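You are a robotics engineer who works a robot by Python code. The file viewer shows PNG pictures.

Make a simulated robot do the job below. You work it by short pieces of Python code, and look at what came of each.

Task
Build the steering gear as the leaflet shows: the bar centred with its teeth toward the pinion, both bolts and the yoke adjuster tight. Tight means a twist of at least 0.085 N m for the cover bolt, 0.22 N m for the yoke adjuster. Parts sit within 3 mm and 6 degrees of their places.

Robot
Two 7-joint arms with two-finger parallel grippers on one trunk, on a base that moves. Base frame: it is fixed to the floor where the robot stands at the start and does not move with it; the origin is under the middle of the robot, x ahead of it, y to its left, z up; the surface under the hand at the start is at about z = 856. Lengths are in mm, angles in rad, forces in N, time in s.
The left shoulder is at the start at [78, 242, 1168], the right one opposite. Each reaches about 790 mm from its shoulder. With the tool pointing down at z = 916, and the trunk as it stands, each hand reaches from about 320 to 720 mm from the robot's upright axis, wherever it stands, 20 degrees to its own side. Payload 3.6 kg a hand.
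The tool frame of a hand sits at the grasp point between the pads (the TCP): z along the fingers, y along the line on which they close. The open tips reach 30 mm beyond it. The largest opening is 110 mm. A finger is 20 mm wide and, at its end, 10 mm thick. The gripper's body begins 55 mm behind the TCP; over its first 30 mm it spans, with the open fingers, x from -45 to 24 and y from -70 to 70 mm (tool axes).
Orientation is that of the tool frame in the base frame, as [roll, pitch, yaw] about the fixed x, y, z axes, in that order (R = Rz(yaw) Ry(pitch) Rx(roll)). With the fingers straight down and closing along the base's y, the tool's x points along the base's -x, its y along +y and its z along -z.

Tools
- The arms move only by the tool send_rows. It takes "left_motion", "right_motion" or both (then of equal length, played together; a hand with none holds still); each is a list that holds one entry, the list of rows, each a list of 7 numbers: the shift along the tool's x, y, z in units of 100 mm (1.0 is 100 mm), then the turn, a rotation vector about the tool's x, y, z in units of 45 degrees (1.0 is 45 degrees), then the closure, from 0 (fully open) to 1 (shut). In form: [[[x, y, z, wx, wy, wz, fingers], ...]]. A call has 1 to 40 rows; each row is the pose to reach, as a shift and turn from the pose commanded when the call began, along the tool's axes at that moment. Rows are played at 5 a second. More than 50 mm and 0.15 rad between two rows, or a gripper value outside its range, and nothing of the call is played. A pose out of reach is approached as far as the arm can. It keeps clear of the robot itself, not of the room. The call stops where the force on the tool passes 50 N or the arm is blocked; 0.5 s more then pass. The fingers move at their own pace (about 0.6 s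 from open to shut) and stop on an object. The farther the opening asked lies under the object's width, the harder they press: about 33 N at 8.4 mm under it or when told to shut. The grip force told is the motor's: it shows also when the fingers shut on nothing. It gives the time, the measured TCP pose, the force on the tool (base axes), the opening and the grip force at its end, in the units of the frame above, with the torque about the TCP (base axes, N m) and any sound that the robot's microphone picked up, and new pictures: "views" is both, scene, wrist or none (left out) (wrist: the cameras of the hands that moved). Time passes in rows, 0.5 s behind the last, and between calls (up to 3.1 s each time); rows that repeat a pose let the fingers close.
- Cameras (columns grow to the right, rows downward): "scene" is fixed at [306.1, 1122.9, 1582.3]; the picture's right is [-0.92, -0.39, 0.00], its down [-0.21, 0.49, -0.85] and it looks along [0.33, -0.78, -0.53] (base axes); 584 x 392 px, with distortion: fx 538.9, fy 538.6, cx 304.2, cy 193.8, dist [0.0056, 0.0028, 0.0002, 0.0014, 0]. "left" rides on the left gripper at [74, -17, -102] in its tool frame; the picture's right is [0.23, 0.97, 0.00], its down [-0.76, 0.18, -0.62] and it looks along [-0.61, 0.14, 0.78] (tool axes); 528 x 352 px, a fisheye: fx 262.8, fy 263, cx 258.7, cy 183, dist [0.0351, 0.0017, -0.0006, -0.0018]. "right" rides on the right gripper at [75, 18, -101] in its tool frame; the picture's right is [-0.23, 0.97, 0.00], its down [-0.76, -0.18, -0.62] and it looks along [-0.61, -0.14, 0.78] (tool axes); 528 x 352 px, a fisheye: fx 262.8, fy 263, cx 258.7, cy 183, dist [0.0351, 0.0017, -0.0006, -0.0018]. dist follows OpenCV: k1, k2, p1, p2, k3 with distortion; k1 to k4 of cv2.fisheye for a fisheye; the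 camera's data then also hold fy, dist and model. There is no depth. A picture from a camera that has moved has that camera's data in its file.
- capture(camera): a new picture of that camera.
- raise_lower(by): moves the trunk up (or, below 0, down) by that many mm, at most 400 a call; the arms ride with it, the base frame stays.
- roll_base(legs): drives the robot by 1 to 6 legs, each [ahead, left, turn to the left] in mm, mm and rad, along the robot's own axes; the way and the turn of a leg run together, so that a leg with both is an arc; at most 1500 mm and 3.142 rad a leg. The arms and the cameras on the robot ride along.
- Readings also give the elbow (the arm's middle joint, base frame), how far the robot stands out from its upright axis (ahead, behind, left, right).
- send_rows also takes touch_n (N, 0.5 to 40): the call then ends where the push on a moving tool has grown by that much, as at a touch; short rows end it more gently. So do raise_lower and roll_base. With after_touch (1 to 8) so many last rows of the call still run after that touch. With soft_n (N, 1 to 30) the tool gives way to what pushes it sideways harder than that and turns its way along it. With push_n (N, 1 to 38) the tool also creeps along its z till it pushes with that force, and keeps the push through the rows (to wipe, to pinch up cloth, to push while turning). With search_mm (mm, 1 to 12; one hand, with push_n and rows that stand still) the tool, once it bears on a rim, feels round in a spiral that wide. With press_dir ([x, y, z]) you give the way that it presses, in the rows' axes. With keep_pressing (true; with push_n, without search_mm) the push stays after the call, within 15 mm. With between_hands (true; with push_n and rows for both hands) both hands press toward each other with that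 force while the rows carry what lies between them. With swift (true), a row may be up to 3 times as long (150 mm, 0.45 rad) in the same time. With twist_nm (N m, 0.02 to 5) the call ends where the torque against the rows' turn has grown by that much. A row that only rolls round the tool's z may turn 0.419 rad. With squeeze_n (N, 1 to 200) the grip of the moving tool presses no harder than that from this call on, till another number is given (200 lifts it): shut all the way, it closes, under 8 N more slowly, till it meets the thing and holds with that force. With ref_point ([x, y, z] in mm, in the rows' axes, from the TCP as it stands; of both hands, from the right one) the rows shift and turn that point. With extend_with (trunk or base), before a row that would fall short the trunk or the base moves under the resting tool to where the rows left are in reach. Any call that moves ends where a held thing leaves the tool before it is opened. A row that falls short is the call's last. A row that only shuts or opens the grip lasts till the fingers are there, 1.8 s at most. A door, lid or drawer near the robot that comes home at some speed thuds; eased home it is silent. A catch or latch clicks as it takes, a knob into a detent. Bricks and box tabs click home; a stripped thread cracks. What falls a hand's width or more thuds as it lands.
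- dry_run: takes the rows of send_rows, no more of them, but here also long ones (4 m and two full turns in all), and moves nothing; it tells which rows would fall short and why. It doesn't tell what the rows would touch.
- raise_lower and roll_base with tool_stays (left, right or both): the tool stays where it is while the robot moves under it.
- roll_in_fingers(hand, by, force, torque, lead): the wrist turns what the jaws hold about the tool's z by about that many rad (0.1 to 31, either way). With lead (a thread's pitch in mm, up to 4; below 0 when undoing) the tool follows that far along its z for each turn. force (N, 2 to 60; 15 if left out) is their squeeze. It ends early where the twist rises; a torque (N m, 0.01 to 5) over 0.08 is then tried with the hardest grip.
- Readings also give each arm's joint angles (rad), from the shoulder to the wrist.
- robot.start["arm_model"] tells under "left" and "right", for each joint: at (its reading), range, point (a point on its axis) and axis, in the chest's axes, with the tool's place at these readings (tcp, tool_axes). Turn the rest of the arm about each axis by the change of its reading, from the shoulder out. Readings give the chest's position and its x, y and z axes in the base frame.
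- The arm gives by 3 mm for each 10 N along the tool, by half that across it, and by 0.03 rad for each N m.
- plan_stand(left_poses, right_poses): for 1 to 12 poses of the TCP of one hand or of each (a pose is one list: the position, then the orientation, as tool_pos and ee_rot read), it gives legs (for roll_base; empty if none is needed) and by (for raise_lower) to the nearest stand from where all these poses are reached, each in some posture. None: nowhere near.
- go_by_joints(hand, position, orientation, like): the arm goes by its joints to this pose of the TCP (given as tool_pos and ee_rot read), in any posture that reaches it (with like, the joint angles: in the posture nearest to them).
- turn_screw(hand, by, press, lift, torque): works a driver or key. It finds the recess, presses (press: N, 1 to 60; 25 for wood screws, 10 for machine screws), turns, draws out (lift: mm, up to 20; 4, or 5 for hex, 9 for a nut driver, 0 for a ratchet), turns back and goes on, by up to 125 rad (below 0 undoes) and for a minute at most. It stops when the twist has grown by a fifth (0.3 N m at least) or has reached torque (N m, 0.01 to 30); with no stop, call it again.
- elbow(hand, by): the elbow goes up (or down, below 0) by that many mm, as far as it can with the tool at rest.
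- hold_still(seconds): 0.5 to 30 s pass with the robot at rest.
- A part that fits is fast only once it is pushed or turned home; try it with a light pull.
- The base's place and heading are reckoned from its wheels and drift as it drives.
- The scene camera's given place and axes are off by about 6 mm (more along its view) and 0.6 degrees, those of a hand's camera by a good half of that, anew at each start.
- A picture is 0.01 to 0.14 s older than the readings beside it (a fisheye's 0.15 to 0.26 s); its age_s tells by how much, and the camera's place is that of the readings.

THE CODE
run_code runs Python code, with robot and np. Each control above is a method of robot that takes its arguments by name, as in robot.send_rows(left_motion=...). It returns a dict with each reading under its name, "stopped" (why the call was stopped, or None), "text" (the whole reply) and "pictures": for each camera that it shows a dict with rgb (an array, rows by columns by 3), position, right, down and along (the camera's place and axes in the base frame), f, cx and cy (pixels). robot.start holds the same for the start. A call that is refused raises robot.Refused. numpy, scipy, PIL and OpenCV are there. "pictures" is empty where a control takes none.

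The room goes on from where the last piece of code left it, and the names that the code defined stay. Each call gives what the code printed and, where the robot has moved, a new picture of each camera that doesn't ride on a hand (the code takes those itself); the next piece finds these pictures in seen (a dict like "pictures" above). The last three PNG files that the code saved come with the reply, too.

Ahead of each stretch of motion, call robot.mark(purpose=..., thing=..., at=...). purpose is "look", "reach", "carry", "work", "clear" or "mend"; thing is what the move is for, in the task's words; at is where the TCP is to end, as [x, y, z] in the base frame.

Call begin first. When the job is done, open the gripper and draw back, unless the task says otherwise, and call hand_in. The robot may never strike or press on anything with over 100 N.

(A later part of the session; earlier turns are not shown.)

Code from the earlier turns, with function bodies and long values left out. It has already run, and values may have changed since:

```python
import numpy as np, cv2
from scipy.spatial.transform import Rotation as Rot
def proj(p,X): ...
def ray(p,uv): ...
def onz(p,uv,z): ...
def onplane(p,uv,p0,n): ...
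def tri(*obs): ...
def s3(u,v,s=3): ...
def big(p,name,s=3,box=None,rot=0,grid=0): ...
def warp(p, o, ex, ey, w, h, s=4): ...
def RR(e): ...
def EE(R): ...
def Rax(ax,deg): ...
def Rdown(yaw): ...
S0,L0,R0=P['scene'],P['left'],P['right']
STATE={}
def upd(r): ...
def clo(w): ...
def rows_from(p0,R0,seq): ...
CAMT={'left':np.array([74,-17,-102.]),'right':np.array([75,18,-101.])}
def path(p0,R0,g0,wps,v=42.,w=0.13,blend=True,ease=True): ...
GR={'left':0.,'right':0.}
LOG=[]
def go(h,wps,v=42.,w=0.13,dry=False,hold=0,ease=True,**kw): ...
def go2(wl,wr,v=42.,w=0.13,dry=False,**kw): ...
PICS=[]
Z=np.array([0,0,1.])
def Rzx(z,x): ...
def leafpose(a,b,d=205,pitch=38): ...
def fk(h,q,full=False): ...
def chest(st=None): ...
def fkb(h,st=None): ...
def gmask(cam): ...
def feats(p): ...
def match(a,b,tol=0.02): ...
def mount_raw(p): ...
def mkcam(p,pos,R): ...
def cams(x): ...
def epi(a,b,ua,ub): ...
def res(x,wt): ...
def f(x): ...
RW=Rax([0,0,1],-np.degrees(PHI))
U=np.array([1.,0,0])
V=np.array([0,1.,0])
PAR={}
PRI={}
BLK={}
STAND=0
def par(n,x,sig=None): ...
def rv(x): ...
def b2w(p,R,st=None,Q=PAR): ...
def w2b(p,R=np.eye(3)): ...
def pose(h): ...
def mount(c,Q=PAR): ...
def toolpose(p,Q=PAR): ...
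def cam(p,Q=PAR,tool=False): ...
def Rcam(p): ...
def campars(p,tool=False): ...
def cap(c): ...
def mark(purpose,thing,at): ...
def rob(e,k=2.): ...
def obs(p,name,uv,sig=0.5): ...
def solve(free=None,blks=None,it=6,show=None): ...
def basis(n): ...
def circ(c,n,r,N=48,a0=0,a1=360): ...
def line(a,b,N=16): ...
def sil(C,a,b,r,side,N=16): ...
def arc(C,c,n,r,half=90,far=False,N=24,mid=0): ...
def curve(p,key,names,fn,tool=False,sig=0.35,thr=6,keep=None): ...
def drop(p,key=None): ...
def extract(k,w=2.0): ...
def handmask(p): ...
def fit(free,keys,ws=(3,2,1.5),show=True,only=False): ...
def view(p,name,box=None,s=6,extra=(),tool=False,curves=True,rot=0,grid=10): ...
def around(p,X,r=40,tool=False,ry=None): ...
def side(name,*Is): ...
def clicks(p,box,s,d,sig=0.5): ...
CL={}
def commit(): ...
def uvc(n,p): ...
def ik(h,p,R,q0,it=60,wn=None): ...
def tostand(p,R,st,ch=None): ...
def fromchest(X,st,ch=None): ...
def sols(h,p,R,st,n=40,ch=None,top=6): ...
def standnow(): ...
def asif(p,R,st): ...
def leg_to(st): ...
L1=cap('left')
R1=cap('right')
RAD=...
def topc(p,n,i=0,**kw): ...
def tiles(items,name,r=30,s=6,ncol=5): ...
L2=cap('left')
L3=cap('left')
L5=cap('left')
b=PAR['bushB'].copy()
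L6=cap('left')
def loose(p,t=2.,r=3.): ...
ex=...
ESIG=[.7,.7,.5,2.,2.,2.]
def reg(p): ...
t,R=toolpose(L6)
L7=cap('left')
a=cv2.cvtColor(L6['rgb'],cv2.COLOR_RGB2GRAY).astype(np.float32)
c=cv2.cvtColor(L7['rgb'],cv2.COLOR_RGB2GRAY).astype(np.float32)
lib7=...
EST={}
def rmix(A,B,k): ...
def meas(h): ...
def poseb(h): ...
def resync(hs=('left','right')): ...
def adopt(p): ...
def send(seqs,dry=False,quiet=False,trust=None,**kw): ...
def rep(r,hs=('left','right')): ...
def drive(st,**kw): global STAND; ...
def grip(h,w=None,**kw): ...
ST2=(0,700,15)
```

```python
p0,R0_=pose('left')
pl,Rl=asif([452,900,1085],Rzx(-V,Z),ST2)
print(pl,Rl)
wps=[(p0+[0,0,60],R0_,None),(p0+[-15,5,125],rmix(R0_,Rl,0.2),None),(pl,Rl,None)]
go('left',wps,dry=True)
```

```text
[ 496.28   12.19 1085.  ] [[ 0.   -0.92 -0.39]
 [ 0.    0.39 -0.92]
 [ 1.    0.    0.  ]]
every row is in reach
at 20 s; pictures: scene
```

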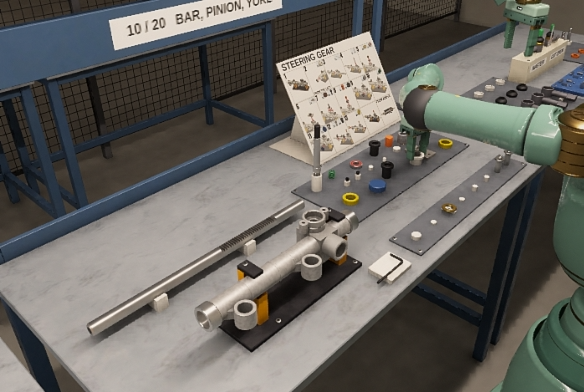

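```python
mark('carry','white bushing',pl)
r=go('left',wps)
L8=cap('left');view(L8,'a.png',s=3)
print(STATE['left_elbow'],STATE['right_elbow'],STATE['stands out'],leg_to(ST2))
```

```text
[left] W [ 496.53   12.81 1085.58] miss [0.5  1.25 1.17] [ 0.01  0.   -0.06] F_W [ 1.44  0.44 -0.3 ]
t 23.8 stopped: None
  left F [ 1.44  0.44 -0.3 ] T [-0.01  0.04  0.  ] w 39.9 gf 32.9 q [ 0.98  0.54 -0.61  1.56  2.78 -1.54  2.44]
[442.7, 203.0, 992.4] [66.0, -514.2, 1287.5] [602.0, 309.0, 466.0, 498.0] [42.62620329915091, 701.3095682025528, 0.3958572925677474]
at 24 s; pictures: scene, a.png
```

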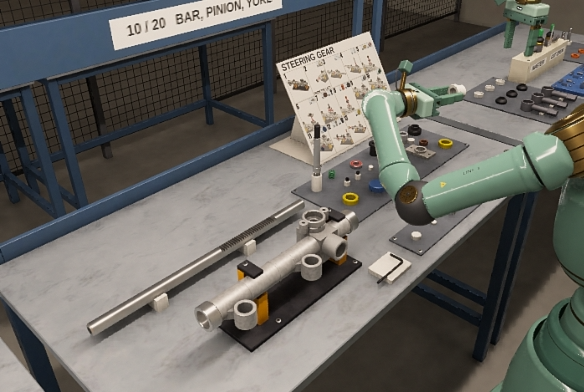

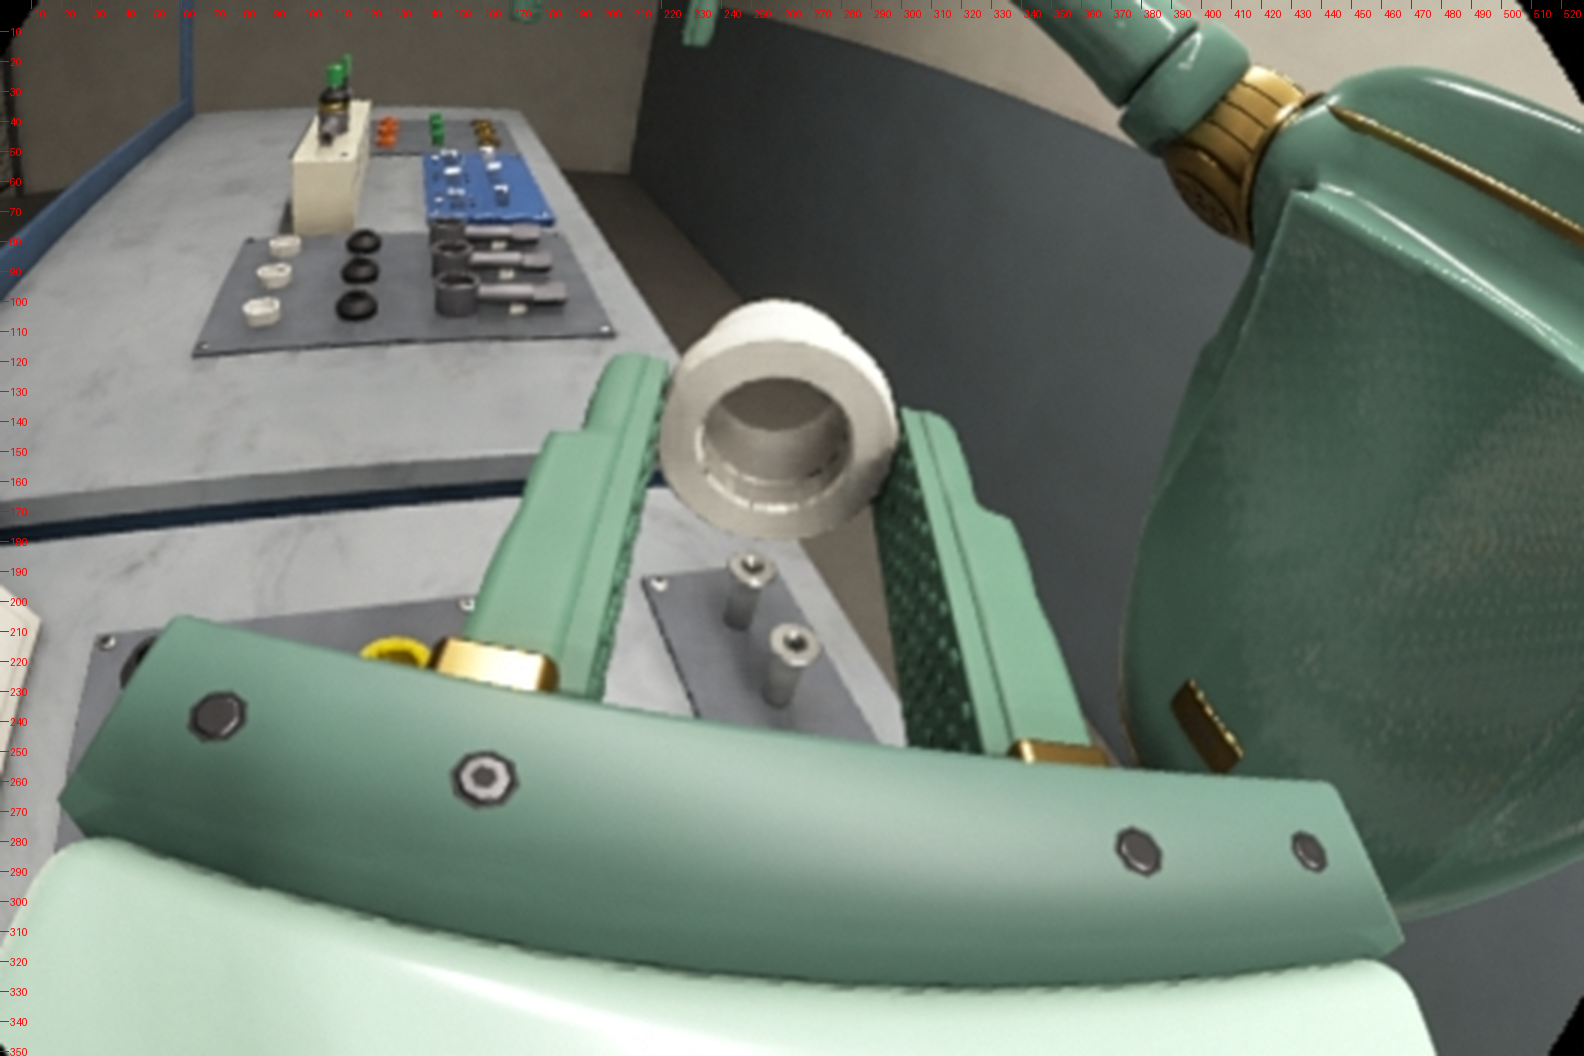

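```python
print('wall',onz(cam(R1),[s3(210,425),s3(360,680)],0),onz(cam(L8),[s3(632,172),s3(735,290)],0))
print('leg foot',onz(cam(L0),s3(1066,287),0))
print('table edge',onz(cam(L0),[s3(575,2),s3(950,215),s3(1382,627)],853))
print('table left edge',onz(cam(S0),[s3(2,880),s3(130,1030),s3(265,1172)],853))
print('neighbour',onz(cam(S0),[s3(2,1015),s3(115,1170)],853))
print('leg right foot',onz(cam(S0),s3(1436,1083),0))
par('hb',[1,0,23.5,0,0],[3,1,3,50,50])
def ax5(x): 
    a=np.array([x[3]*1e-3,x[4]*1e-3,1.]);return a/np.linalg.norm(a)
par('bushD',[6,26.,16],[1,2,1])
curve(L8,'hb0',['hb','rbush'],lambda Q,C:circ(Q['hb'][:3],ax5(Q['hb']),Q['rbush'][0]),tool=True)
curve(L8,'hb1',['hb','rbush'],lambda Q,C:circ(Q['hb'][:3],ax5(Q['hb']),Q['rbush'][1]),tool=True)
curve(L8,'hb2',['hb','bushD'],lambda Q,C:arc(C,Q['hb'][:3]+ax5(Q['hb'])*Q['bushD'][1],ax5(Q['hb']),Q['bushD'][2],45),tool=True)
fit(['hb','bushD'],lambda k:k[0]==L8['id'],(3,2,1.5))
view(L8,'a.png',(200,85,320,195),10)
```

```text
wall [[ -749.22  -474.47     0.  ]
 [ -747.67 -1273.86     0.  ]] [[ -773.71 -4706.1      0.  ]
 [ -762.26 -2789.33     0.  ]]
leg foot [344.25 946.37   0.  ]
table edge [[305.19 199.59 853.  ]
 [294.33 420.8  853.  ]
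 [304.18 984.68 853.  ]]
table left edge [[874.85 995.91 853.  ]
 [686.84 995.76 853.  ]
 [535.66 990.48 853.  ]]
neighbour [[ 754.24 1042.81  853.  ]
 [ 596.1  1045.23  853.  ]]
leg right foot [ 351.45 -261.63    0.  ]
cost 48 n 96 last step 0.09
  hb [ 1.27  0.04 23.06  3.41 -8.03] +- [ 0.25  0.09  0.44 10.57  7.25]
  bushD [ 6.   26.21 15.89] +- [1.   1.27 0.45]
at 24 s; pictures: a.png
```

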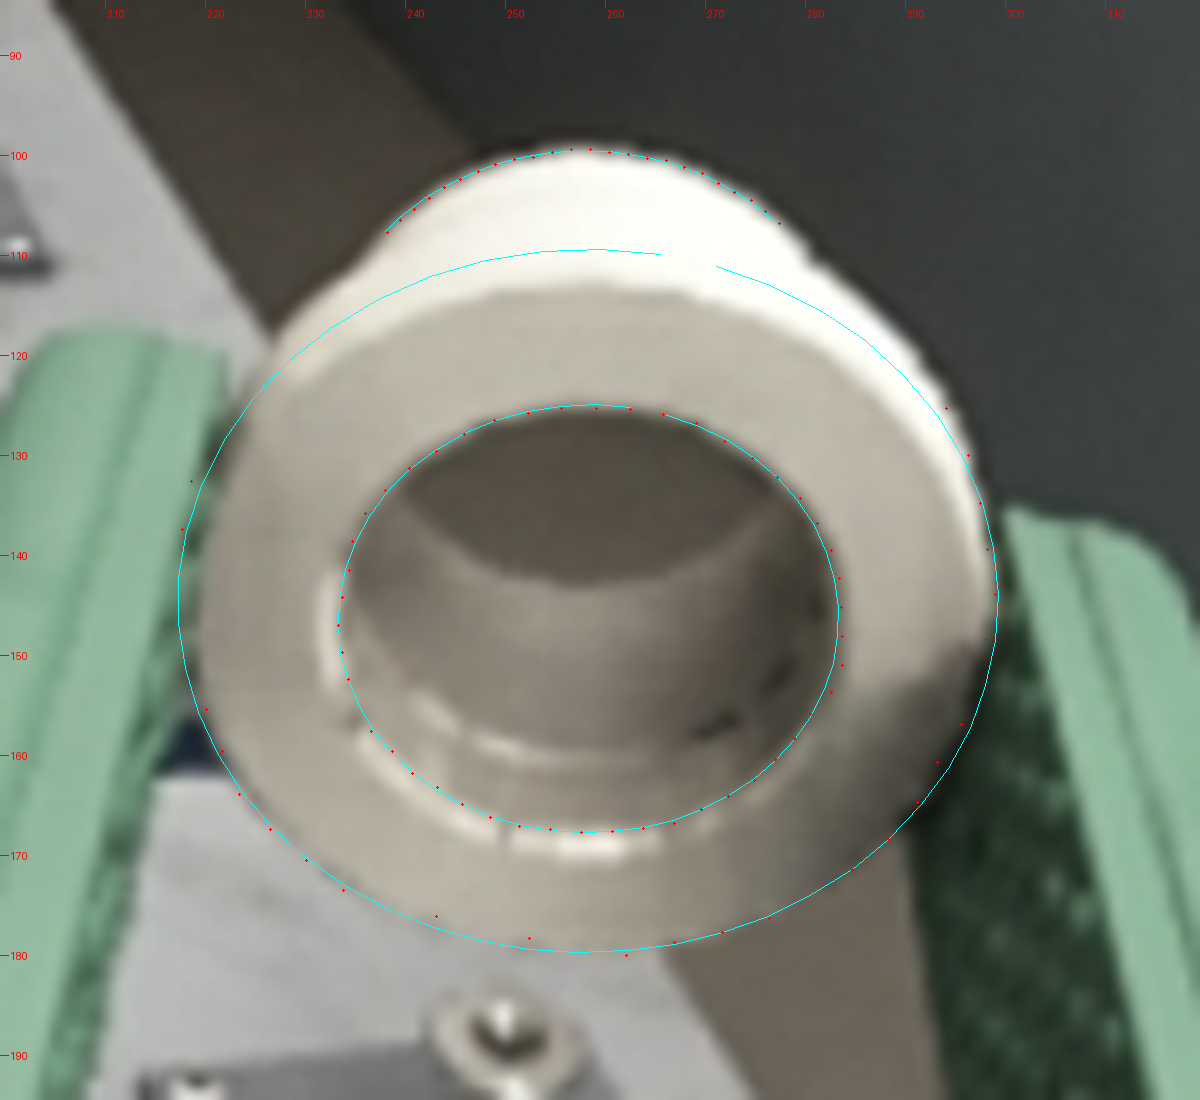

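```python
print('neighbour tray',onz(cam(L0),[s3(1398,702),s3(1452,752),s3(1350,800),s3(1410,765)],855))
lib8=r'''
OBS={'tower':([470,494,900],[470,554,900],[470,524,992],26)}
def segd(a,b,c,d):
    t=np.linspace(0,1,25)[:,None];A=a+(b-a)*t;B=c+(d-c)*t
    return np.linalg.norm(A[:,None]-B[None],axis=2).min()
OBS={'tower':([470,494,978],[470,554,978],24),'tube':([452,440,945],[450,810,945],26),'eyes':([407,599,950],[405,763,950],20),'clampL':([460,700,968],[492,700,968],16),'clampR':([460,468,968],[492,468,968],16),'pinion':([675,287,860],[675,287,1012],12),'port':([405,523,943],[440,523,943],22)}
def links(h,q,st,ch=None):
    t,R,pts,_=fk(h,q,True);P_=fromchest(np.vstack([pts,t-R[:,2]*110,t-R[:,2]*70+R[:,1]*55,t-R[:,2]*70-R[:,1]*55,t+R@CAMT[h]]),st,ch)
    return {'upper':(P_[1],P_[3],58),'fore':(P_[3],P_[5],48),'wrist':(P_[5],P_[7],45),'palm':(P_[8],P_[9],28),'cam':(P_[10],P_[10],22)}
def clear(h,q,st,ch=None):
    o=[]
    for ln,(a,b,r) in links(h,q,st,ch).items():
        for on,(c,d,r2) in OBS.items(): o.append((round(segd(a,b,np.array(c,float),np.array(d,float))-r-r2),ln,on))
        t=np.linspace(0,1,15)[:,None];A=a+(b-a)*t
        o.append((round(np.hypot(np.clip(298-A[:,0],0,None),np.clip(A[:,2]-856,0,None)).min()-r),ln,'bench'))
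    return sorted(o)[:2]
def legs_to(sts):
    s0=standnow();out=[]
    for st in sts:
        d=Rax(Z,-s0[2])@np.array([st[0]-s0[0],st[1]-s0[1],0]);th=np.radians(st[2]-s0[2])
        if abs(th)>1e-3:
            A=np.array([[np.sin(th),-(1-np.cos(th))],[1-np.cos(th),np.sin(th)]])/th;d=np.linalg.solve(A,d[:2])
        out.append([float(d[0]),float(d[1]),float(th)]);s0=np.array(st,float)
    return out
def drive(*sts,**kw):
    global STAND
    r=robot.roll_base(legs=legs_to(sts),**kw);upd(r);resync()
    old=PAR['d%d'%STAND].copy();STAND+=1;par('d%d'%STAND,old,[15,15,.5,.7,.7,25])
    rep(r);print('stand',standnow());return r
def drivecheck(*sts):
    s0=standnow()
    for st in sts:
        for t in np.linspace(0,1,9):
            s=s0+(np.array(st)-s0)*t
            print(s.round(),clear('left',STATE['left_joint angles'],s)[0],clear('right',STATE['right_joint angles'],s)[0])
        s0=np.array(st,float)
'''
open('lib8.py','w').write(lib8);exec(lib8)
drivecheck((-15,170,15),(-5,700,15))
```

```text
neighbour tray [[ 344.69 1127.28  855.  ]
 [ 340.43 1342.87  855.  ]
 [ 474.05 1271.79  855.  ]
 [ 389.56 1292.29  855.  ]]
[ 2.  2. -8.] (65, 'upper', 'tube') (339, 'upper', 'bench')
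[ 0. 23. -5.] (60, 'fore', 'tube') (333, 'upper', 'bench')
[-2. 44. -2.] (49, 'fore', 'tube') (327, 'upper', 'bench')
[-4. 65.  1.] (41, 'fore', 'tube') (322, 'upper', 'bench')
[-6. 86.  4.] (41, 'fore', 'clampR') (316, 'upper', 'bench')
[ -9. 107.   6.] (32, 'fore', 'tower') (311, 'upper', 'bench')
[-11. 128.   9.] (31, 'fore', 'tower') (307, 'upper', 'bench')
[-13. 149.  12.] (38, 'fore', 'tower') (303, 'upper', 'bench')
[-15. 170.  15.] (46, 'fore', 'tower') (280, 'palm', 'pinion')
[-15. 170.  15.] (46, 'fore', 'tower') (280, 'palm', 'pinion')
[-14. 236.  15.] (48, 'wrist', 'tower') (241, 'palm', 'pinion')
[-12. 302.  15.] (54, 'fore', 'eyes') (213, 'palm', 'pinion')
[-11. 369.  15.] (54, 'fore', 'eyes') (201, 'palm', 'pinion')
[-10. 435.  15.] (69, 'fore', 'tube') (207, 'palm', 'pinion')
[ -9. 501.  15.] (75, 'wrist', 'tube') (219, 'palm', 'tower')
[ -8. 568.  15.] (92, 'wrist', 'tube') (206, 'palm', 'tower')
[ -6. 634.  15.] (122, 'palm', 'tube') (205, 'palm', 'tower')
[ -5. 700.  15.] (124, 'fore', 'bench') (211, 'palm', 'tower')
at 24 s; pictures: none, as the robot has not moved
```

```python
mark('carry','white bushing',[452,900,1085])
r=drive((-15,170,15),(-5,700,15))
L9=cap('left');R3=cap('right');S4=cap('scene')
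ex=[circ(PAR[n],Z,PAR['r'+n][0]) for n in('tower','eye1','eye2')]+[PAR[n][None] for n in('holeL','holeR','csR','psNR','psFR','keyL','kbFL','kbNL')]
view(L9,'a.png',s=3,extra=ex);view(R3,'b.png',s=3,extra=ex)
print(pose('left')[0],pose('right')[0])
```

```text
t 28.3 stopped: None
  left F [-0.49 -0.4  -0.2 ] T [-0.01  0.01 -0.01] w 39.9 gf 33.6 q [ 0.98  0.54 -0.61  1.56  2.78 -1.54  2.44]
  right F [0.07 0.67 0.2 ] T [ 0.01  0.01 -0.02] w 69.9 gf 0.0 q [ 2.26  0.73 -1.72  1.6  -1.95  2.2  -1.2 ]
stand [ -0.22 692.33  13.8 ]
[ 457.03  886.47 1086.77] [ 541.4   590.9  1159.98]
at 28 s; pictures: scene, a.png, b.png
```

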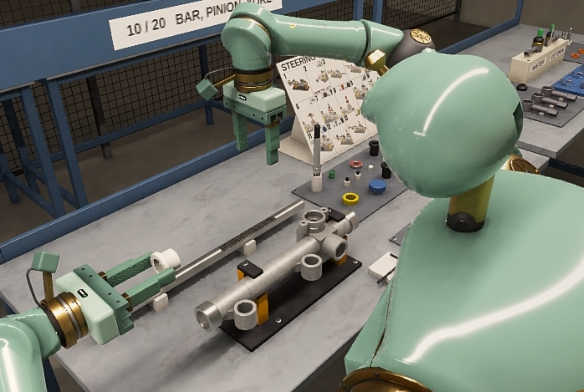

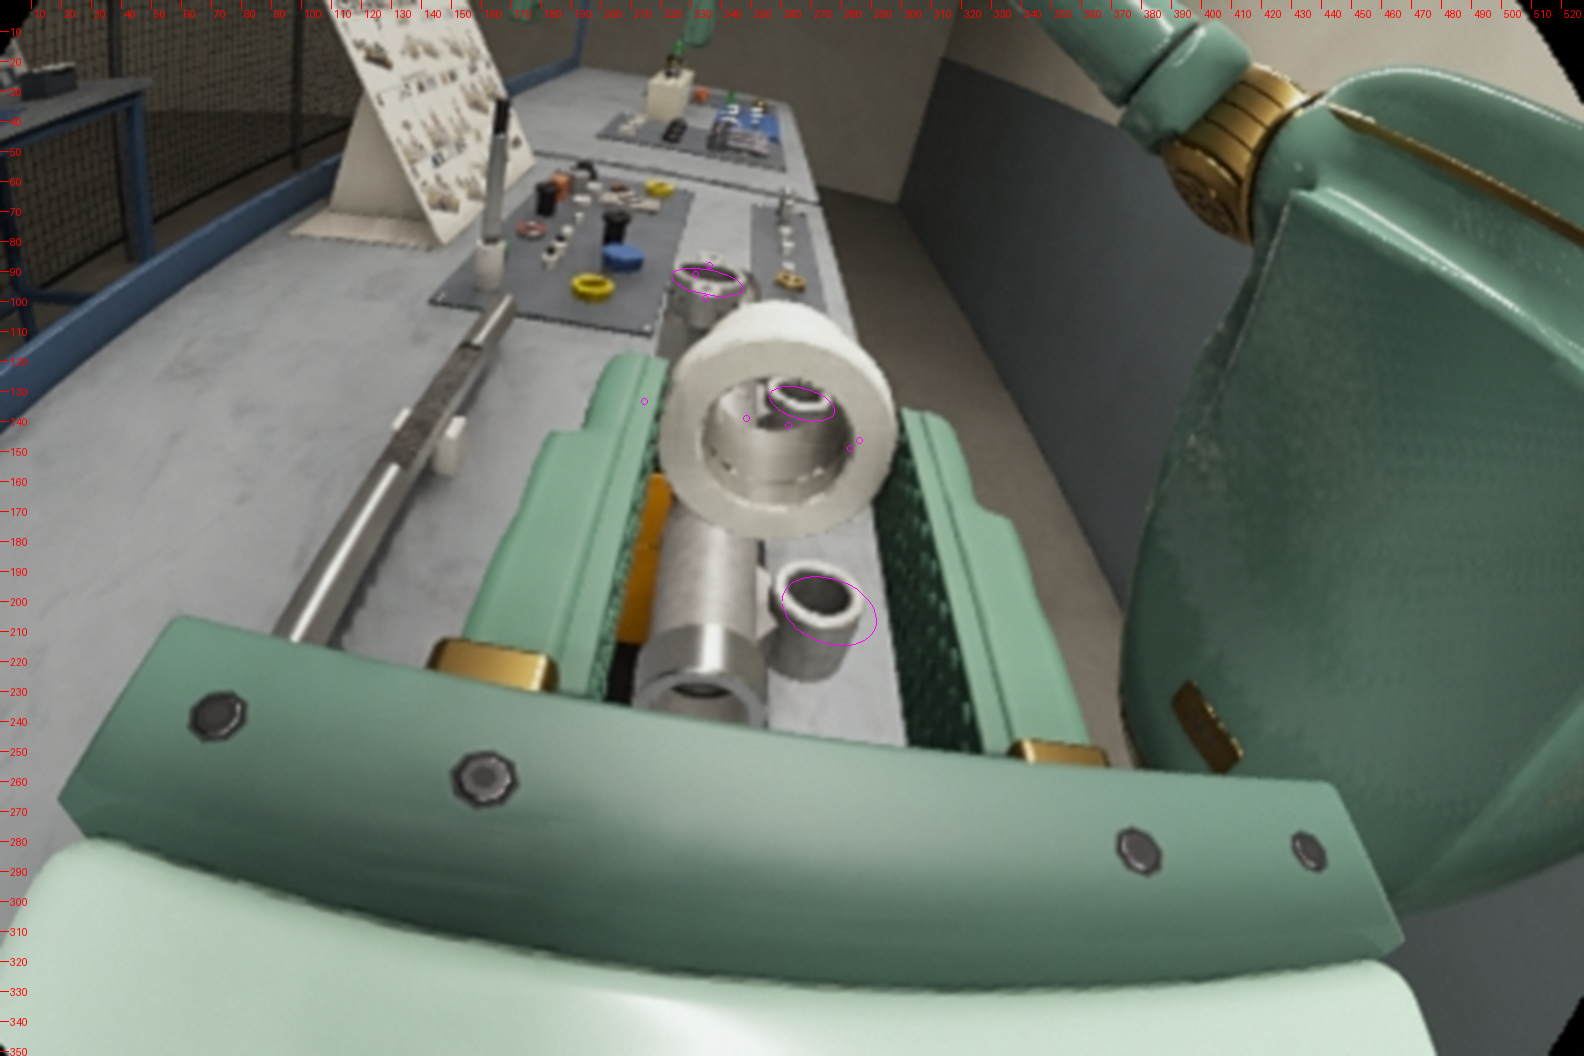

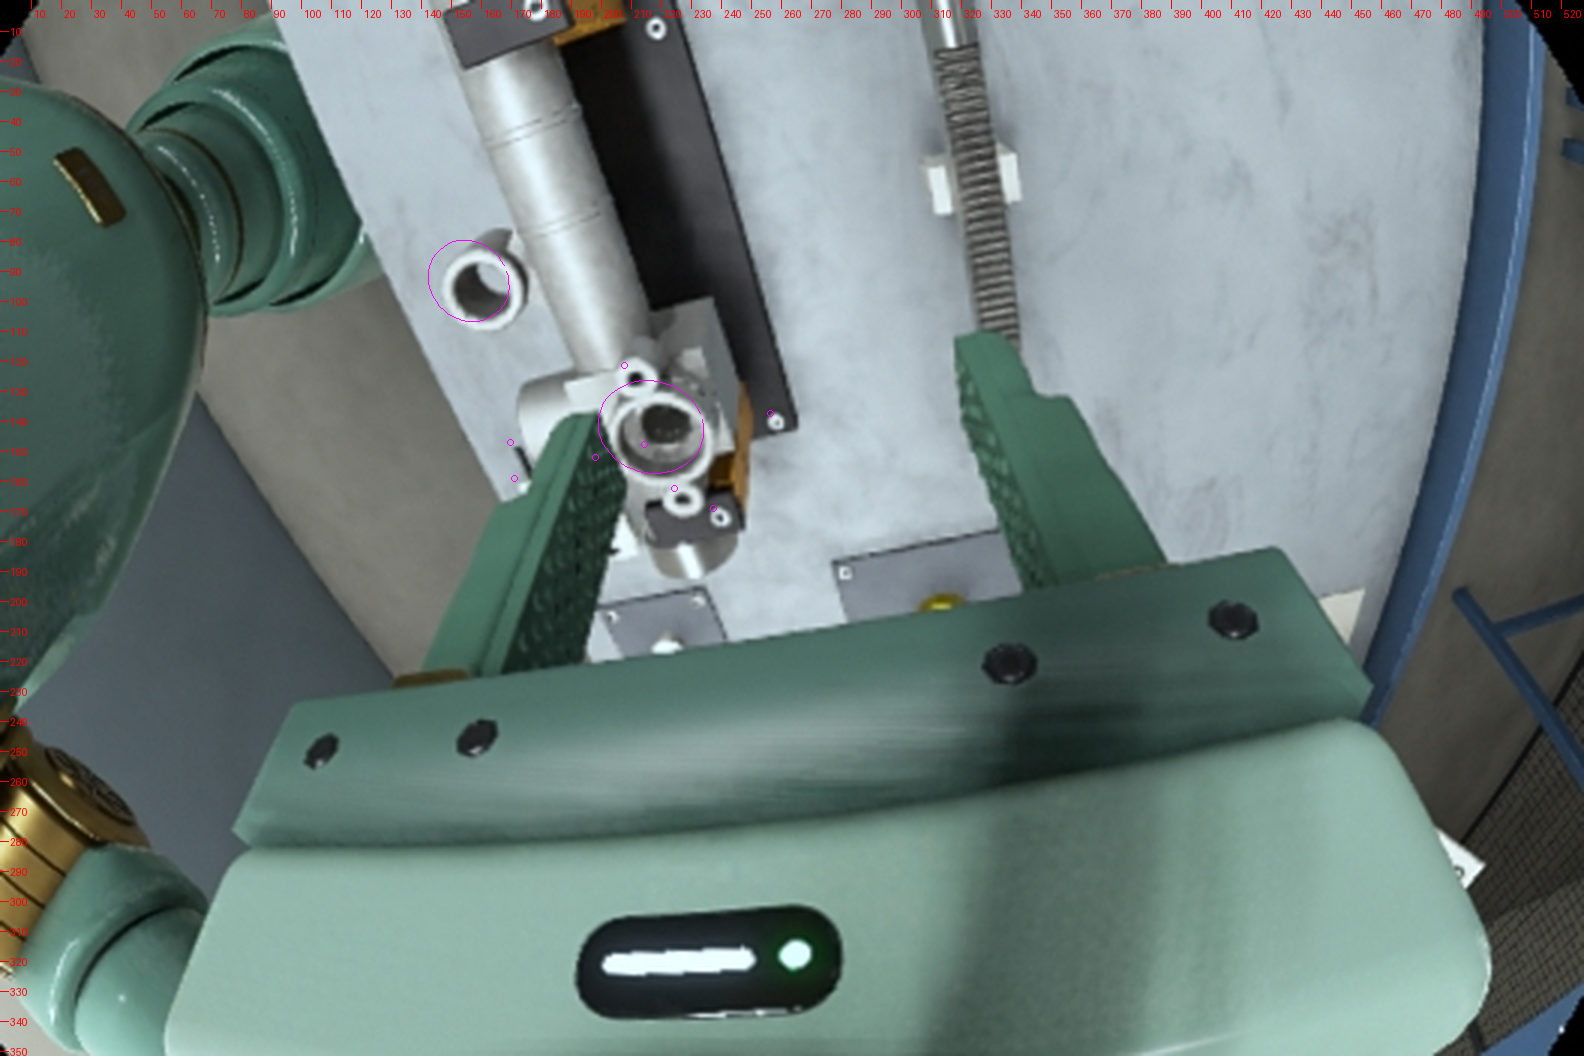

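```python
clicks(R3,(0,0),3,dict(holeL=(635,378),holeR=(683,499),tower=(660,436),eye1=(482,289),psFR=(776,422),csR=(720,517),t1sNL=(845,572),t2sFL=(699,600),t2sNL=(612,615),csL=(536,6)),0.6)
clicks(L9,(0,0),3,dict(eye2=(819,595),tower=(708,274),yel1=(592,284),t1sNL=(647,327),gold=(791,281),blue=(622,251),bear=(531,228)),0.7)
commit()
for p in(R3,L9): PRI['e%d'%p['id']][1][:]=[2,2,.7,2,2,4]
solve(['d2','eye2','csL','e%d'%R3['id'],'e%d'%L9['id']],show=True)
par('H',[453,523.5,942,12]) # u,v,z of rack axis at tower, yaw mrad
par('Hd',[17,50,-90,290,-50,-46,20,75,240,30],[5,5,10,10,10,10,5,10,10,.3])
HN=['towerDu','towerDz','endR','endL','portDu','eyeDu','eyeDz','eye1','eye2','holeDv']
def HR(Q=PAR): return rv([0,0,Q['H'][3]])
def HP(x,Q=PAR): return Q['H'][:3]+np.array(x,float)@HR(Q).T
def hloc(n,Q=PAR):
    d=Q['Hd'];return dict(tower=[d[0],0,d[1]],holeL=[d[0],d[9],d[1]],holeR=[d[0],-d[9],d[1]],endR=[0,d[2],0],endL=[0,d[3],0],port=[d[4],0,0],eye1=[d[5],d[7],d[6]],eye2=[d[5],d[8],d[6]])[n]
par('endL',HP(hloc('endL')));commit()
for n in 'tower holeL holeR endR endL port eye1 eye2'.split():
    BLK['hc',n]=(['H','Hd',n],lambda Q,n=n:(Q[n]-HP(hloc(n,Q),Q))/0.1)
solve(show=['H','Hd','d2'])
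par('rendL',[23,16],3);par('rendR',[23,14],3);par('rport',[21,15],3)
def hcirc(p,n,i,**kw):
    ax=U if n=='port' else V
    curve(p,n+'%d'%i,[n,'r'+n,'H'],lambda Q,C:circ(Q[n],HR(Q)@ax,Q['r'+n][i],40),**kw)
for i in(0,1):
    topc(R3,'tower',i);topc(R3,'eye1',i);topc(L9,'eye2',i)
    hcirc(S0,'endL',i);hcirc(S0,'port',i);hcirc(L1,'endR',i);hcirc(R0,'endR',i);hcirc(L0,'port',i)
tiles([(R3,'tower'),(R3,'eye1'),(L9,'eye2'),(S0,'endL'),(S0,'port'),(L1,'endR'),(R0,'endR'),(L0,'port')],'a.png',28,8,4)
```

```text
cost 21 n 184 last step 0.01
  d2 [2.8  3.6  0.09 0.31 0.04 6.04] +- [1.94 1.64 0.46 0.68 0.69 3.32]
  eye2 [404.26 760.81 961.02] +- [0.23 0.23 0.22]
  csL [474.3  696.79 974.2 ] +- [0.75 0.7  1.12]
cost 735 n 3665 last step 0.05
  H [450.53 523.07 944.71  12.75] +- [0.95 0.81 1.22 2.59]
  Hd [ 18.99  46.99 -93.59 293.31 -51.12 -42.33  15.39  74.71 238.13  29.99] +- [0.57 0.84 0.84 1.31 0.86 0.67 0.84 0.4  0.75 0.23]
  d2 [ 2.99  3.8   0.12  0.15 -0.02  4.48] +- [2.1  2.18 0.47 0.69 0.69 3.77]
at 28 s; pictures: a.png
```

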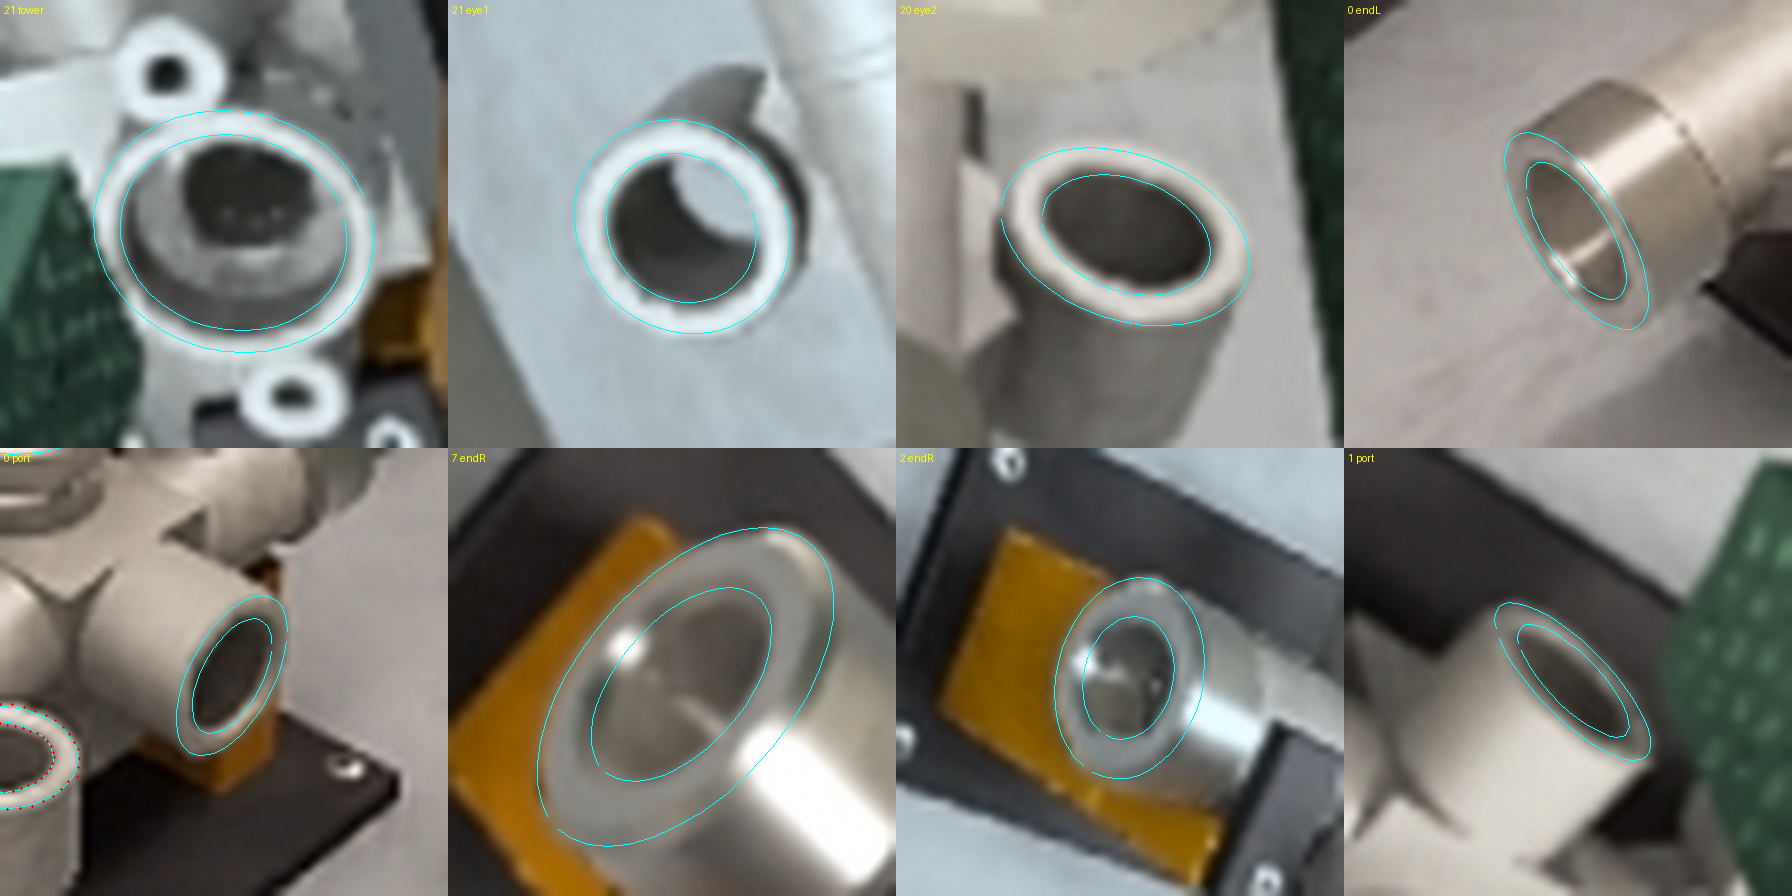

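```python
PAR['rendR'][1]=16
fit(None,lambda k:k[0] in(R3['id'],L9['id']) or k[1][:3] in('end','por'),(2,1.5),show=['H','Hd','d2','rendL','rendR','rport','rtower','reye1','mleft','mright'])
Ri=HR()@Rzx(-V,Z);t=HP([0,PAR['Hd'][3]+108,0])-Ri@np.array([1.1,0,0])
print(t)
o=sols('left',t,Ri,standnow(),12,top=3)
go('left',[(t,Ri,None)],dry=True)
```

```text
cost 932 n 4207 last step 0.22
  H [450.51 522.89 945.42  14.8 ] +- [0.8  0.79 0.97 2.27]
  Hd [ 18.91  46.46 -94.89 293.51 -50.62 -41.94  14.78  74.66 238.12  30.  ] +- [0.27 0.44 0.44 0.87 0.37 0.37 0.43 0.33 0.7  0.23]
  d2 [3.35 4.87 0.13 0.15 0.01 5.27] +- [2.06 2.12 0.46 0.68 0.69 3.54]
  rendL [22.96 16.64] +- [0.37 0.38]
  rendR [22.23 15.28] +- [0.23 0.17]
  rport [21.57 15.19] +- [0.35 0.4 ]
  rtower [21.86 17.74] +- [0.14 0.11]
  reye1 [18.06 13.04] +- [0.13 0.13]
  mleft [ 0.61 -1.66  9.54 -6.25 -1.77  3.24  2.  ] +- [0.29 0.41 0.8  1.53 1.54 1.52 1.25]
  mright [ 1.    5.93 -4.83 -2.58 -0.92 -3.2  -1.52] +- [0.39 0.47 0.97 1.92 1.87 1.45 1.77]
[444.56 924.36 944.32]
   m 0.80 [ 1.04  0.69 -1.15  1.31 -0.86  1.5  -2.21] elbow [ 166. 1172. 1012.]
   m 0.55 [ 1.36  0.72 -1.71  1.31 -0.42  1.43 -2.45] elbow [ 192. 1186. 1072.]
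   m 0.31 [ 0.66  0.02  0.15  1.31 -2.55  2.55 -2.35] elbow [ 177. 1002.  907.]
every row is in reach
at 28 s; pictures: scene
```

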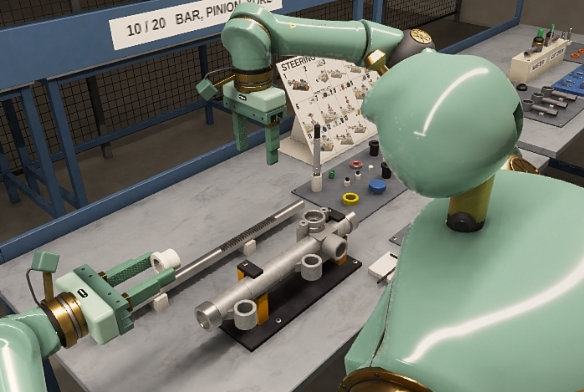

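```python
mark('carry','white bushing',t)
r=go('left',[(t,Ri,None)],v=36,hold=1)
print(STATE['left_elbow'],clear('left',STATE['left_joint angles'],standnow()))
L10=cap('left');R4=cap('right')
for i in(0,1): hcirc(L10,'endL',i)
view(L10,'a.png',(160,20,380,200),7,extra=[circ(PAR['eye2'],Z,18)])
```

```text
[left] W [445.12 924.14 943.92] miss [ 1.12 -0.45 -0.8 ] [-0.03 -0.33 -0.06] F_W [-0.8   0.13 -0.5 ]
t 30.1 stopped: None
  left F [-0.8   0.13 -0.5 ] T [0.01 0.   0.01] w 39.9 gf 32.7 q [ 0.76  0.48 -0.56  1.31  2.79 -1.77  2.19]
[539.4, 987.5, 943.6] [(44, 'fore', 'bench'), (47, 'wrist', 'bench')]
at 30 s; pictures: scene, a.png
```

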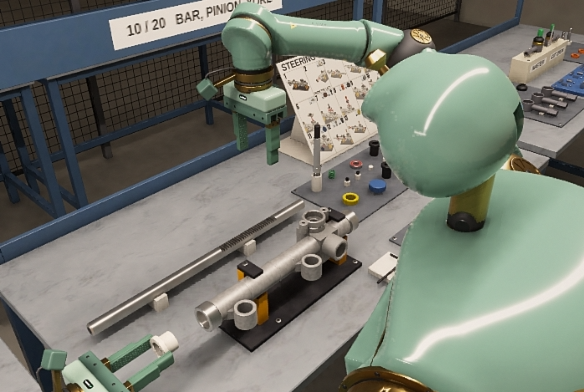

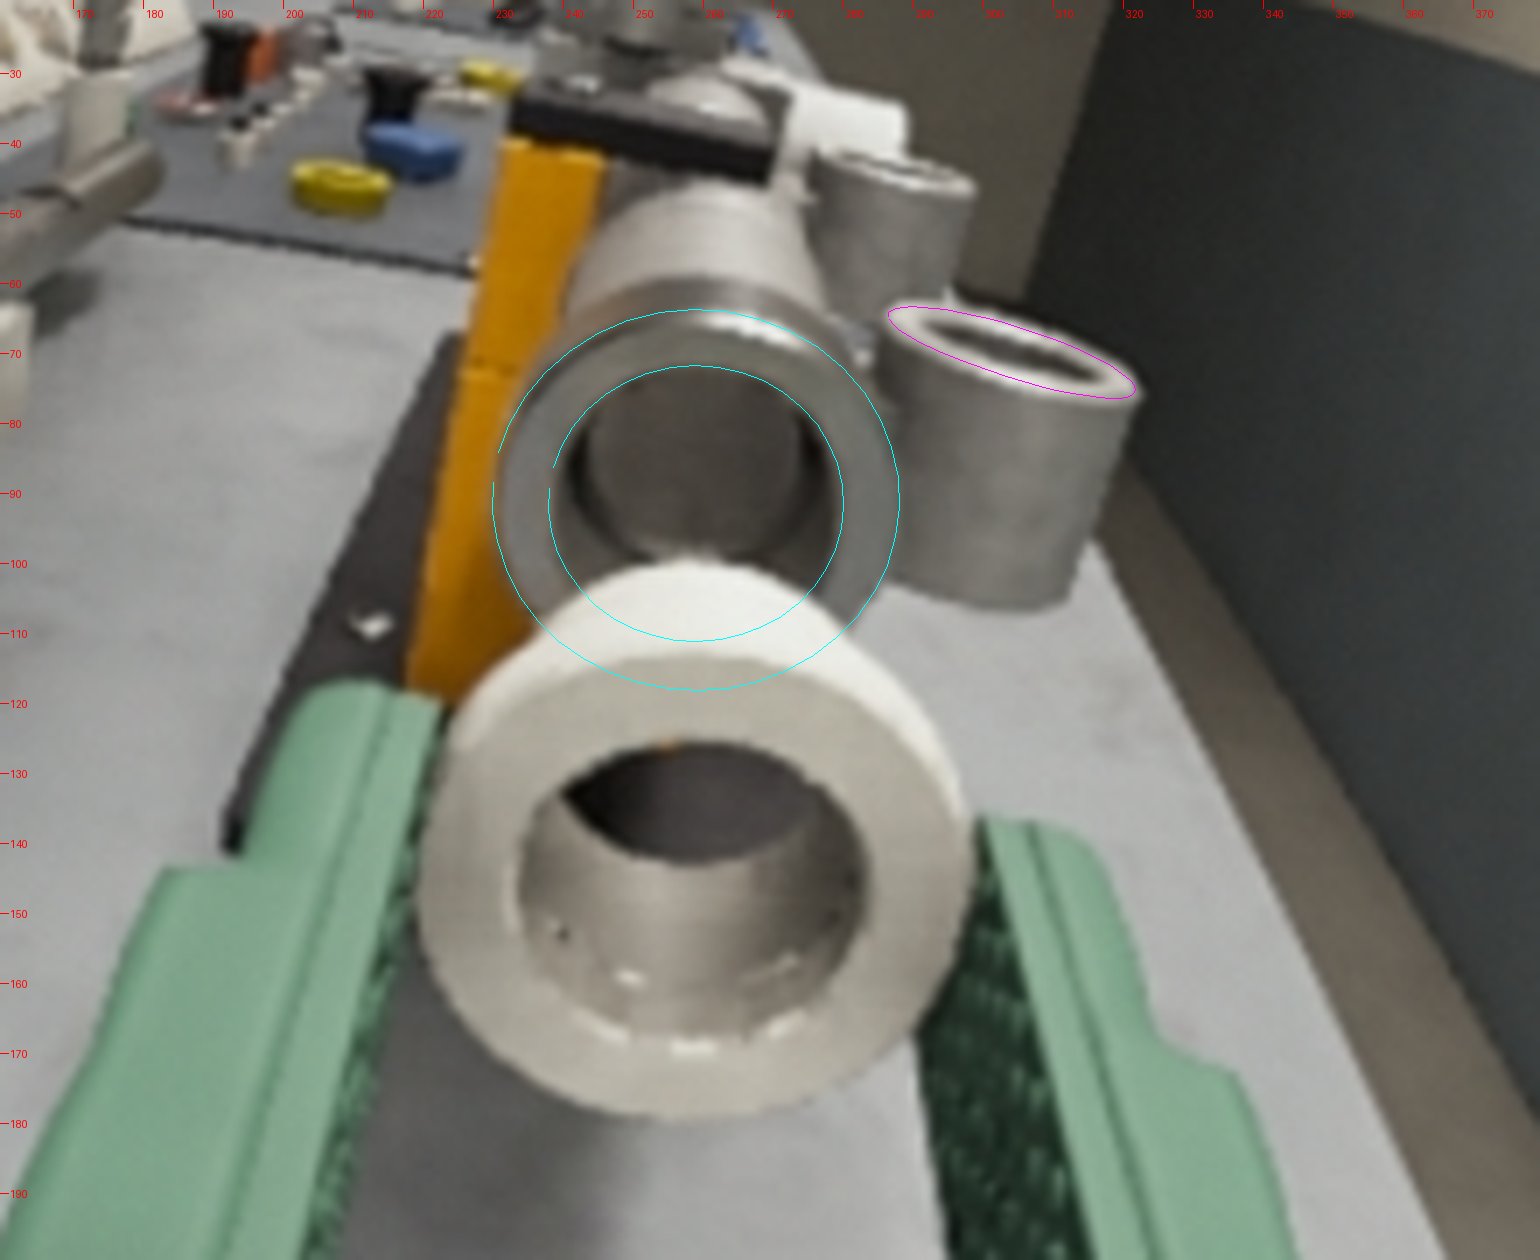

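```python
for i in(0,1):
    hcirc(L10,'endL',i,keep=lambda uv:uv[:,1]<100,thr=4);topc(L10,'eye2',i);topc(R4,'tower',i);topc(R4,'eye1',i)
topc(L10,'yel1',0)
print(np.abs(R4['rgb'].astype(int)-R3['rgb'])[60:200,130:280].mean())
def autoclick(p,ref,names,sig=0.5,r=6):
    g=lambda q:cv2.cvtColor(q['rgb'],cv2.COLOR_RGB2GRAY).astype(np.float32)
    for n in names:
        uv=CL[n][ref['id']][0]
        p1,st,_=cv2.calcOpticalFlowPyrLK(g(ref).astype(np.uint8),g(p).astype(np.uint8),np.float32([uv]),None,winSize=(2*r+1,2*r+1),maxLevel=1)
        CL[n][p['id']]=(p1[0].astype(float),sig);print(n,p1[0]-uv,end='; ')
autoclick(R4,R3,'holeL holeR psFR csR t1sNL t2sFL'.split());commit()
fit(None,lambda k:k[0] in(R4['id'],L10['id']),(2,1.5),show=['H','Hd','d2','rendL','endL','e%d'%L10['id'],'e%d'%R4['id'],'mleft','hb'])
t_,R_=toolpose(L10);print('mouth in tool',R_.T@(PAR['endL']-t_),'axis',R_.T@HR()@V)
view(L10,'a.png',(200,40,340,130),10)
```

```text
10.637952380952381
holeL [0.25 0.2 ]; holeR [0.3  0.39]; psFR [0.   0.03]; csR [0.18 0.25]; t1sNL [0.28 0.07]; t2sFL [-0.09  0.29]; cost 1013 n 4498 last step 0.01
  H [450.64 522.9  945.54  14.66] +- [0.76 0.74 0.71 1.99]
  Hd [ 18.82  46.52 -95.09 293.4  -50.55 -41.95  14.82  74.63 238.11  30.05] +- [0.23 0.34 0.4  0.74 0.34 0.24 0.28 0.27 0.6  0.21]
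  d2 [ 3.22  4.53  0.15  0.18 -0.06  5.84] +- [1.15 1.29 0.43 0.66 0.69 2.43]
  rendL [22.79 16.27] +- [0.15 0.14]
  endL [446.35 816.27 945.54] +- [1.2  1.24 0.7 ]
  e23 [ 0.38 -0.02 -0.09  0.94 -0.25  0.73] +- [0.58 0.66 0.44 1.45 1.87 1.68]
  e24 [-0.5  -0.01  0.13 -0.23  0.83  0.63] +- [0.58 0.63 0.44 1.7  1.69 1.72]
  mleft [ 0.64 -1.69  9.41 -6.86 -2.11  3.31  2.03] +- [0.28 0.37 0.75 1.34 1.46 1.44 1.22]
  hb [ 1.4   0.03 22.57  0.36 -9.11] +- [ 0.49  0.21  0.83 10.69  7.35]
mouth in tool [  1.88   0.32 107.48] axis [-0. -0. -1.]
at 30 s; pictures: a.png
```

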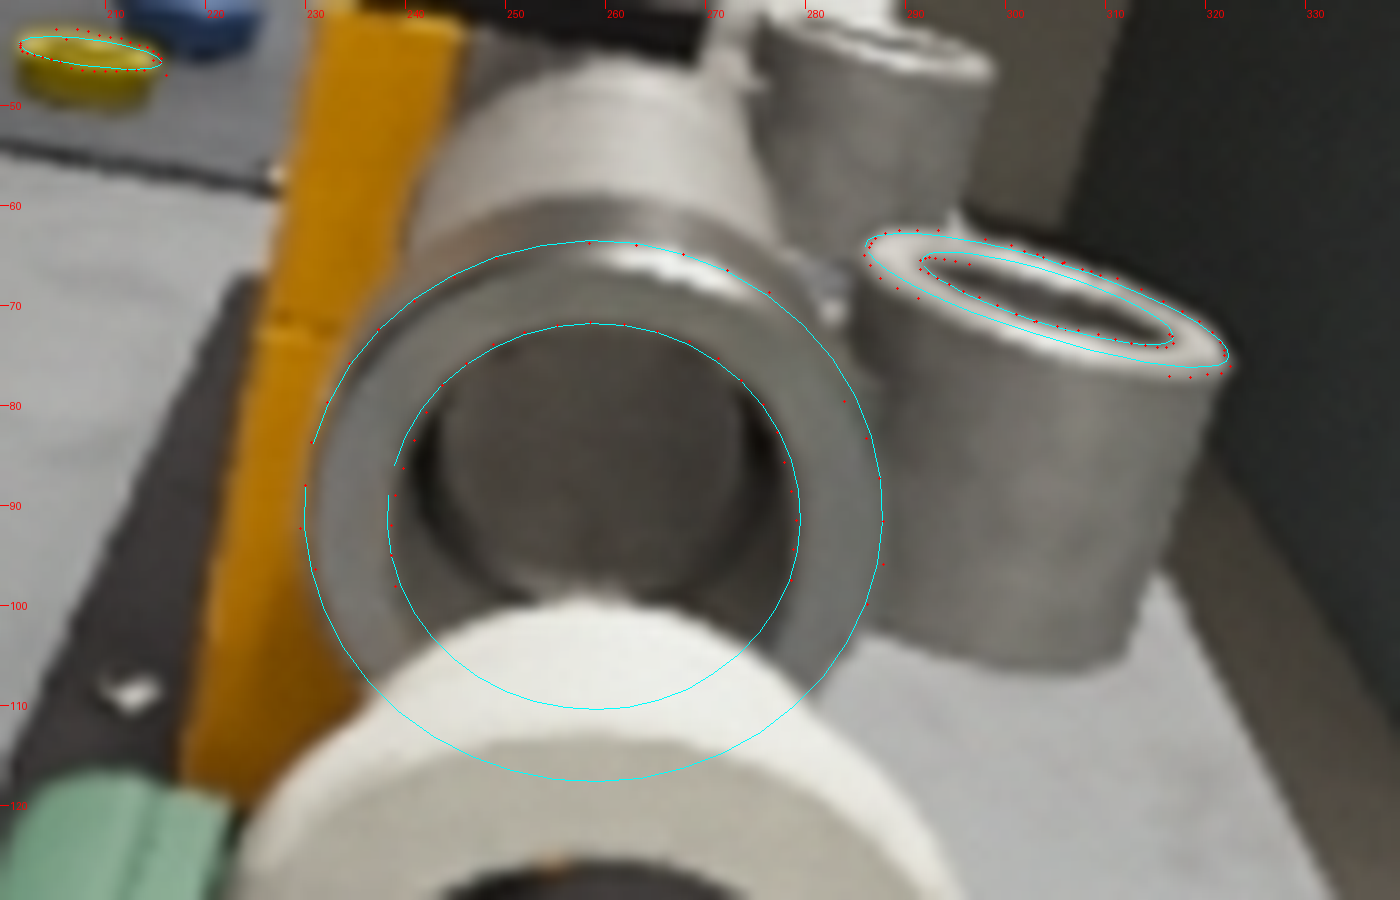

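```python
adopt(L10)
hbp=np.array([1.3,0,22.8])
def ins(d): return HP([0,PAR['Hd'][3]+26-d,0])-Ri@hbp   # d = depth of nose in the bore
Ri=HR()@Rzx(-V,Z)
mark('carry','white bushing',ins(-4))
r=go('left',[(ins(-4),Ri,None)],v=25)
mark('work','white bushing',ins(20))
r=go('left',[(ins(22),Ri,None)],v=4,ease=False,touch_n=8)
print('depth',(ins(0)-pose('left')[0])[1])
L11=cap('left');view(L11,'a.png',(160,50,380,200),7)
```

```text
[left] W [445.57 869.23 944.16] miss [ 0.01  0.84 -0.39] [-0.16  0.14 -0.02] F_W [ 0.13 -0.91 -0.2 ]
t 31.4 stopped: None
  left F [ 0.13 -0.91 -0.2 ] T [ 0.   -0.01  0.01] w 39.9 gf 32.6 q [ 0.73  0.41 -0.59  1.4   2.66 -1.63  2.19]
  [left] W [445.02 847.09 944.04] miss [-0.9   4.03 -0.2 ] [-0.13  0.16  0.1 ] F_W [-2.    5.87 -0.4 ]
t 33.3 stopped: None
  left F [-2.    5.87 -0.4 ] T [ 0.11 -0.04  0.02] w 39.9 gf 32.9 q [ 0.72  0.38 -0.61  1.43  2.6  -1.57  2.18]
depth 17.973298695613494
at 33 s; pictures: scene, a.png
```

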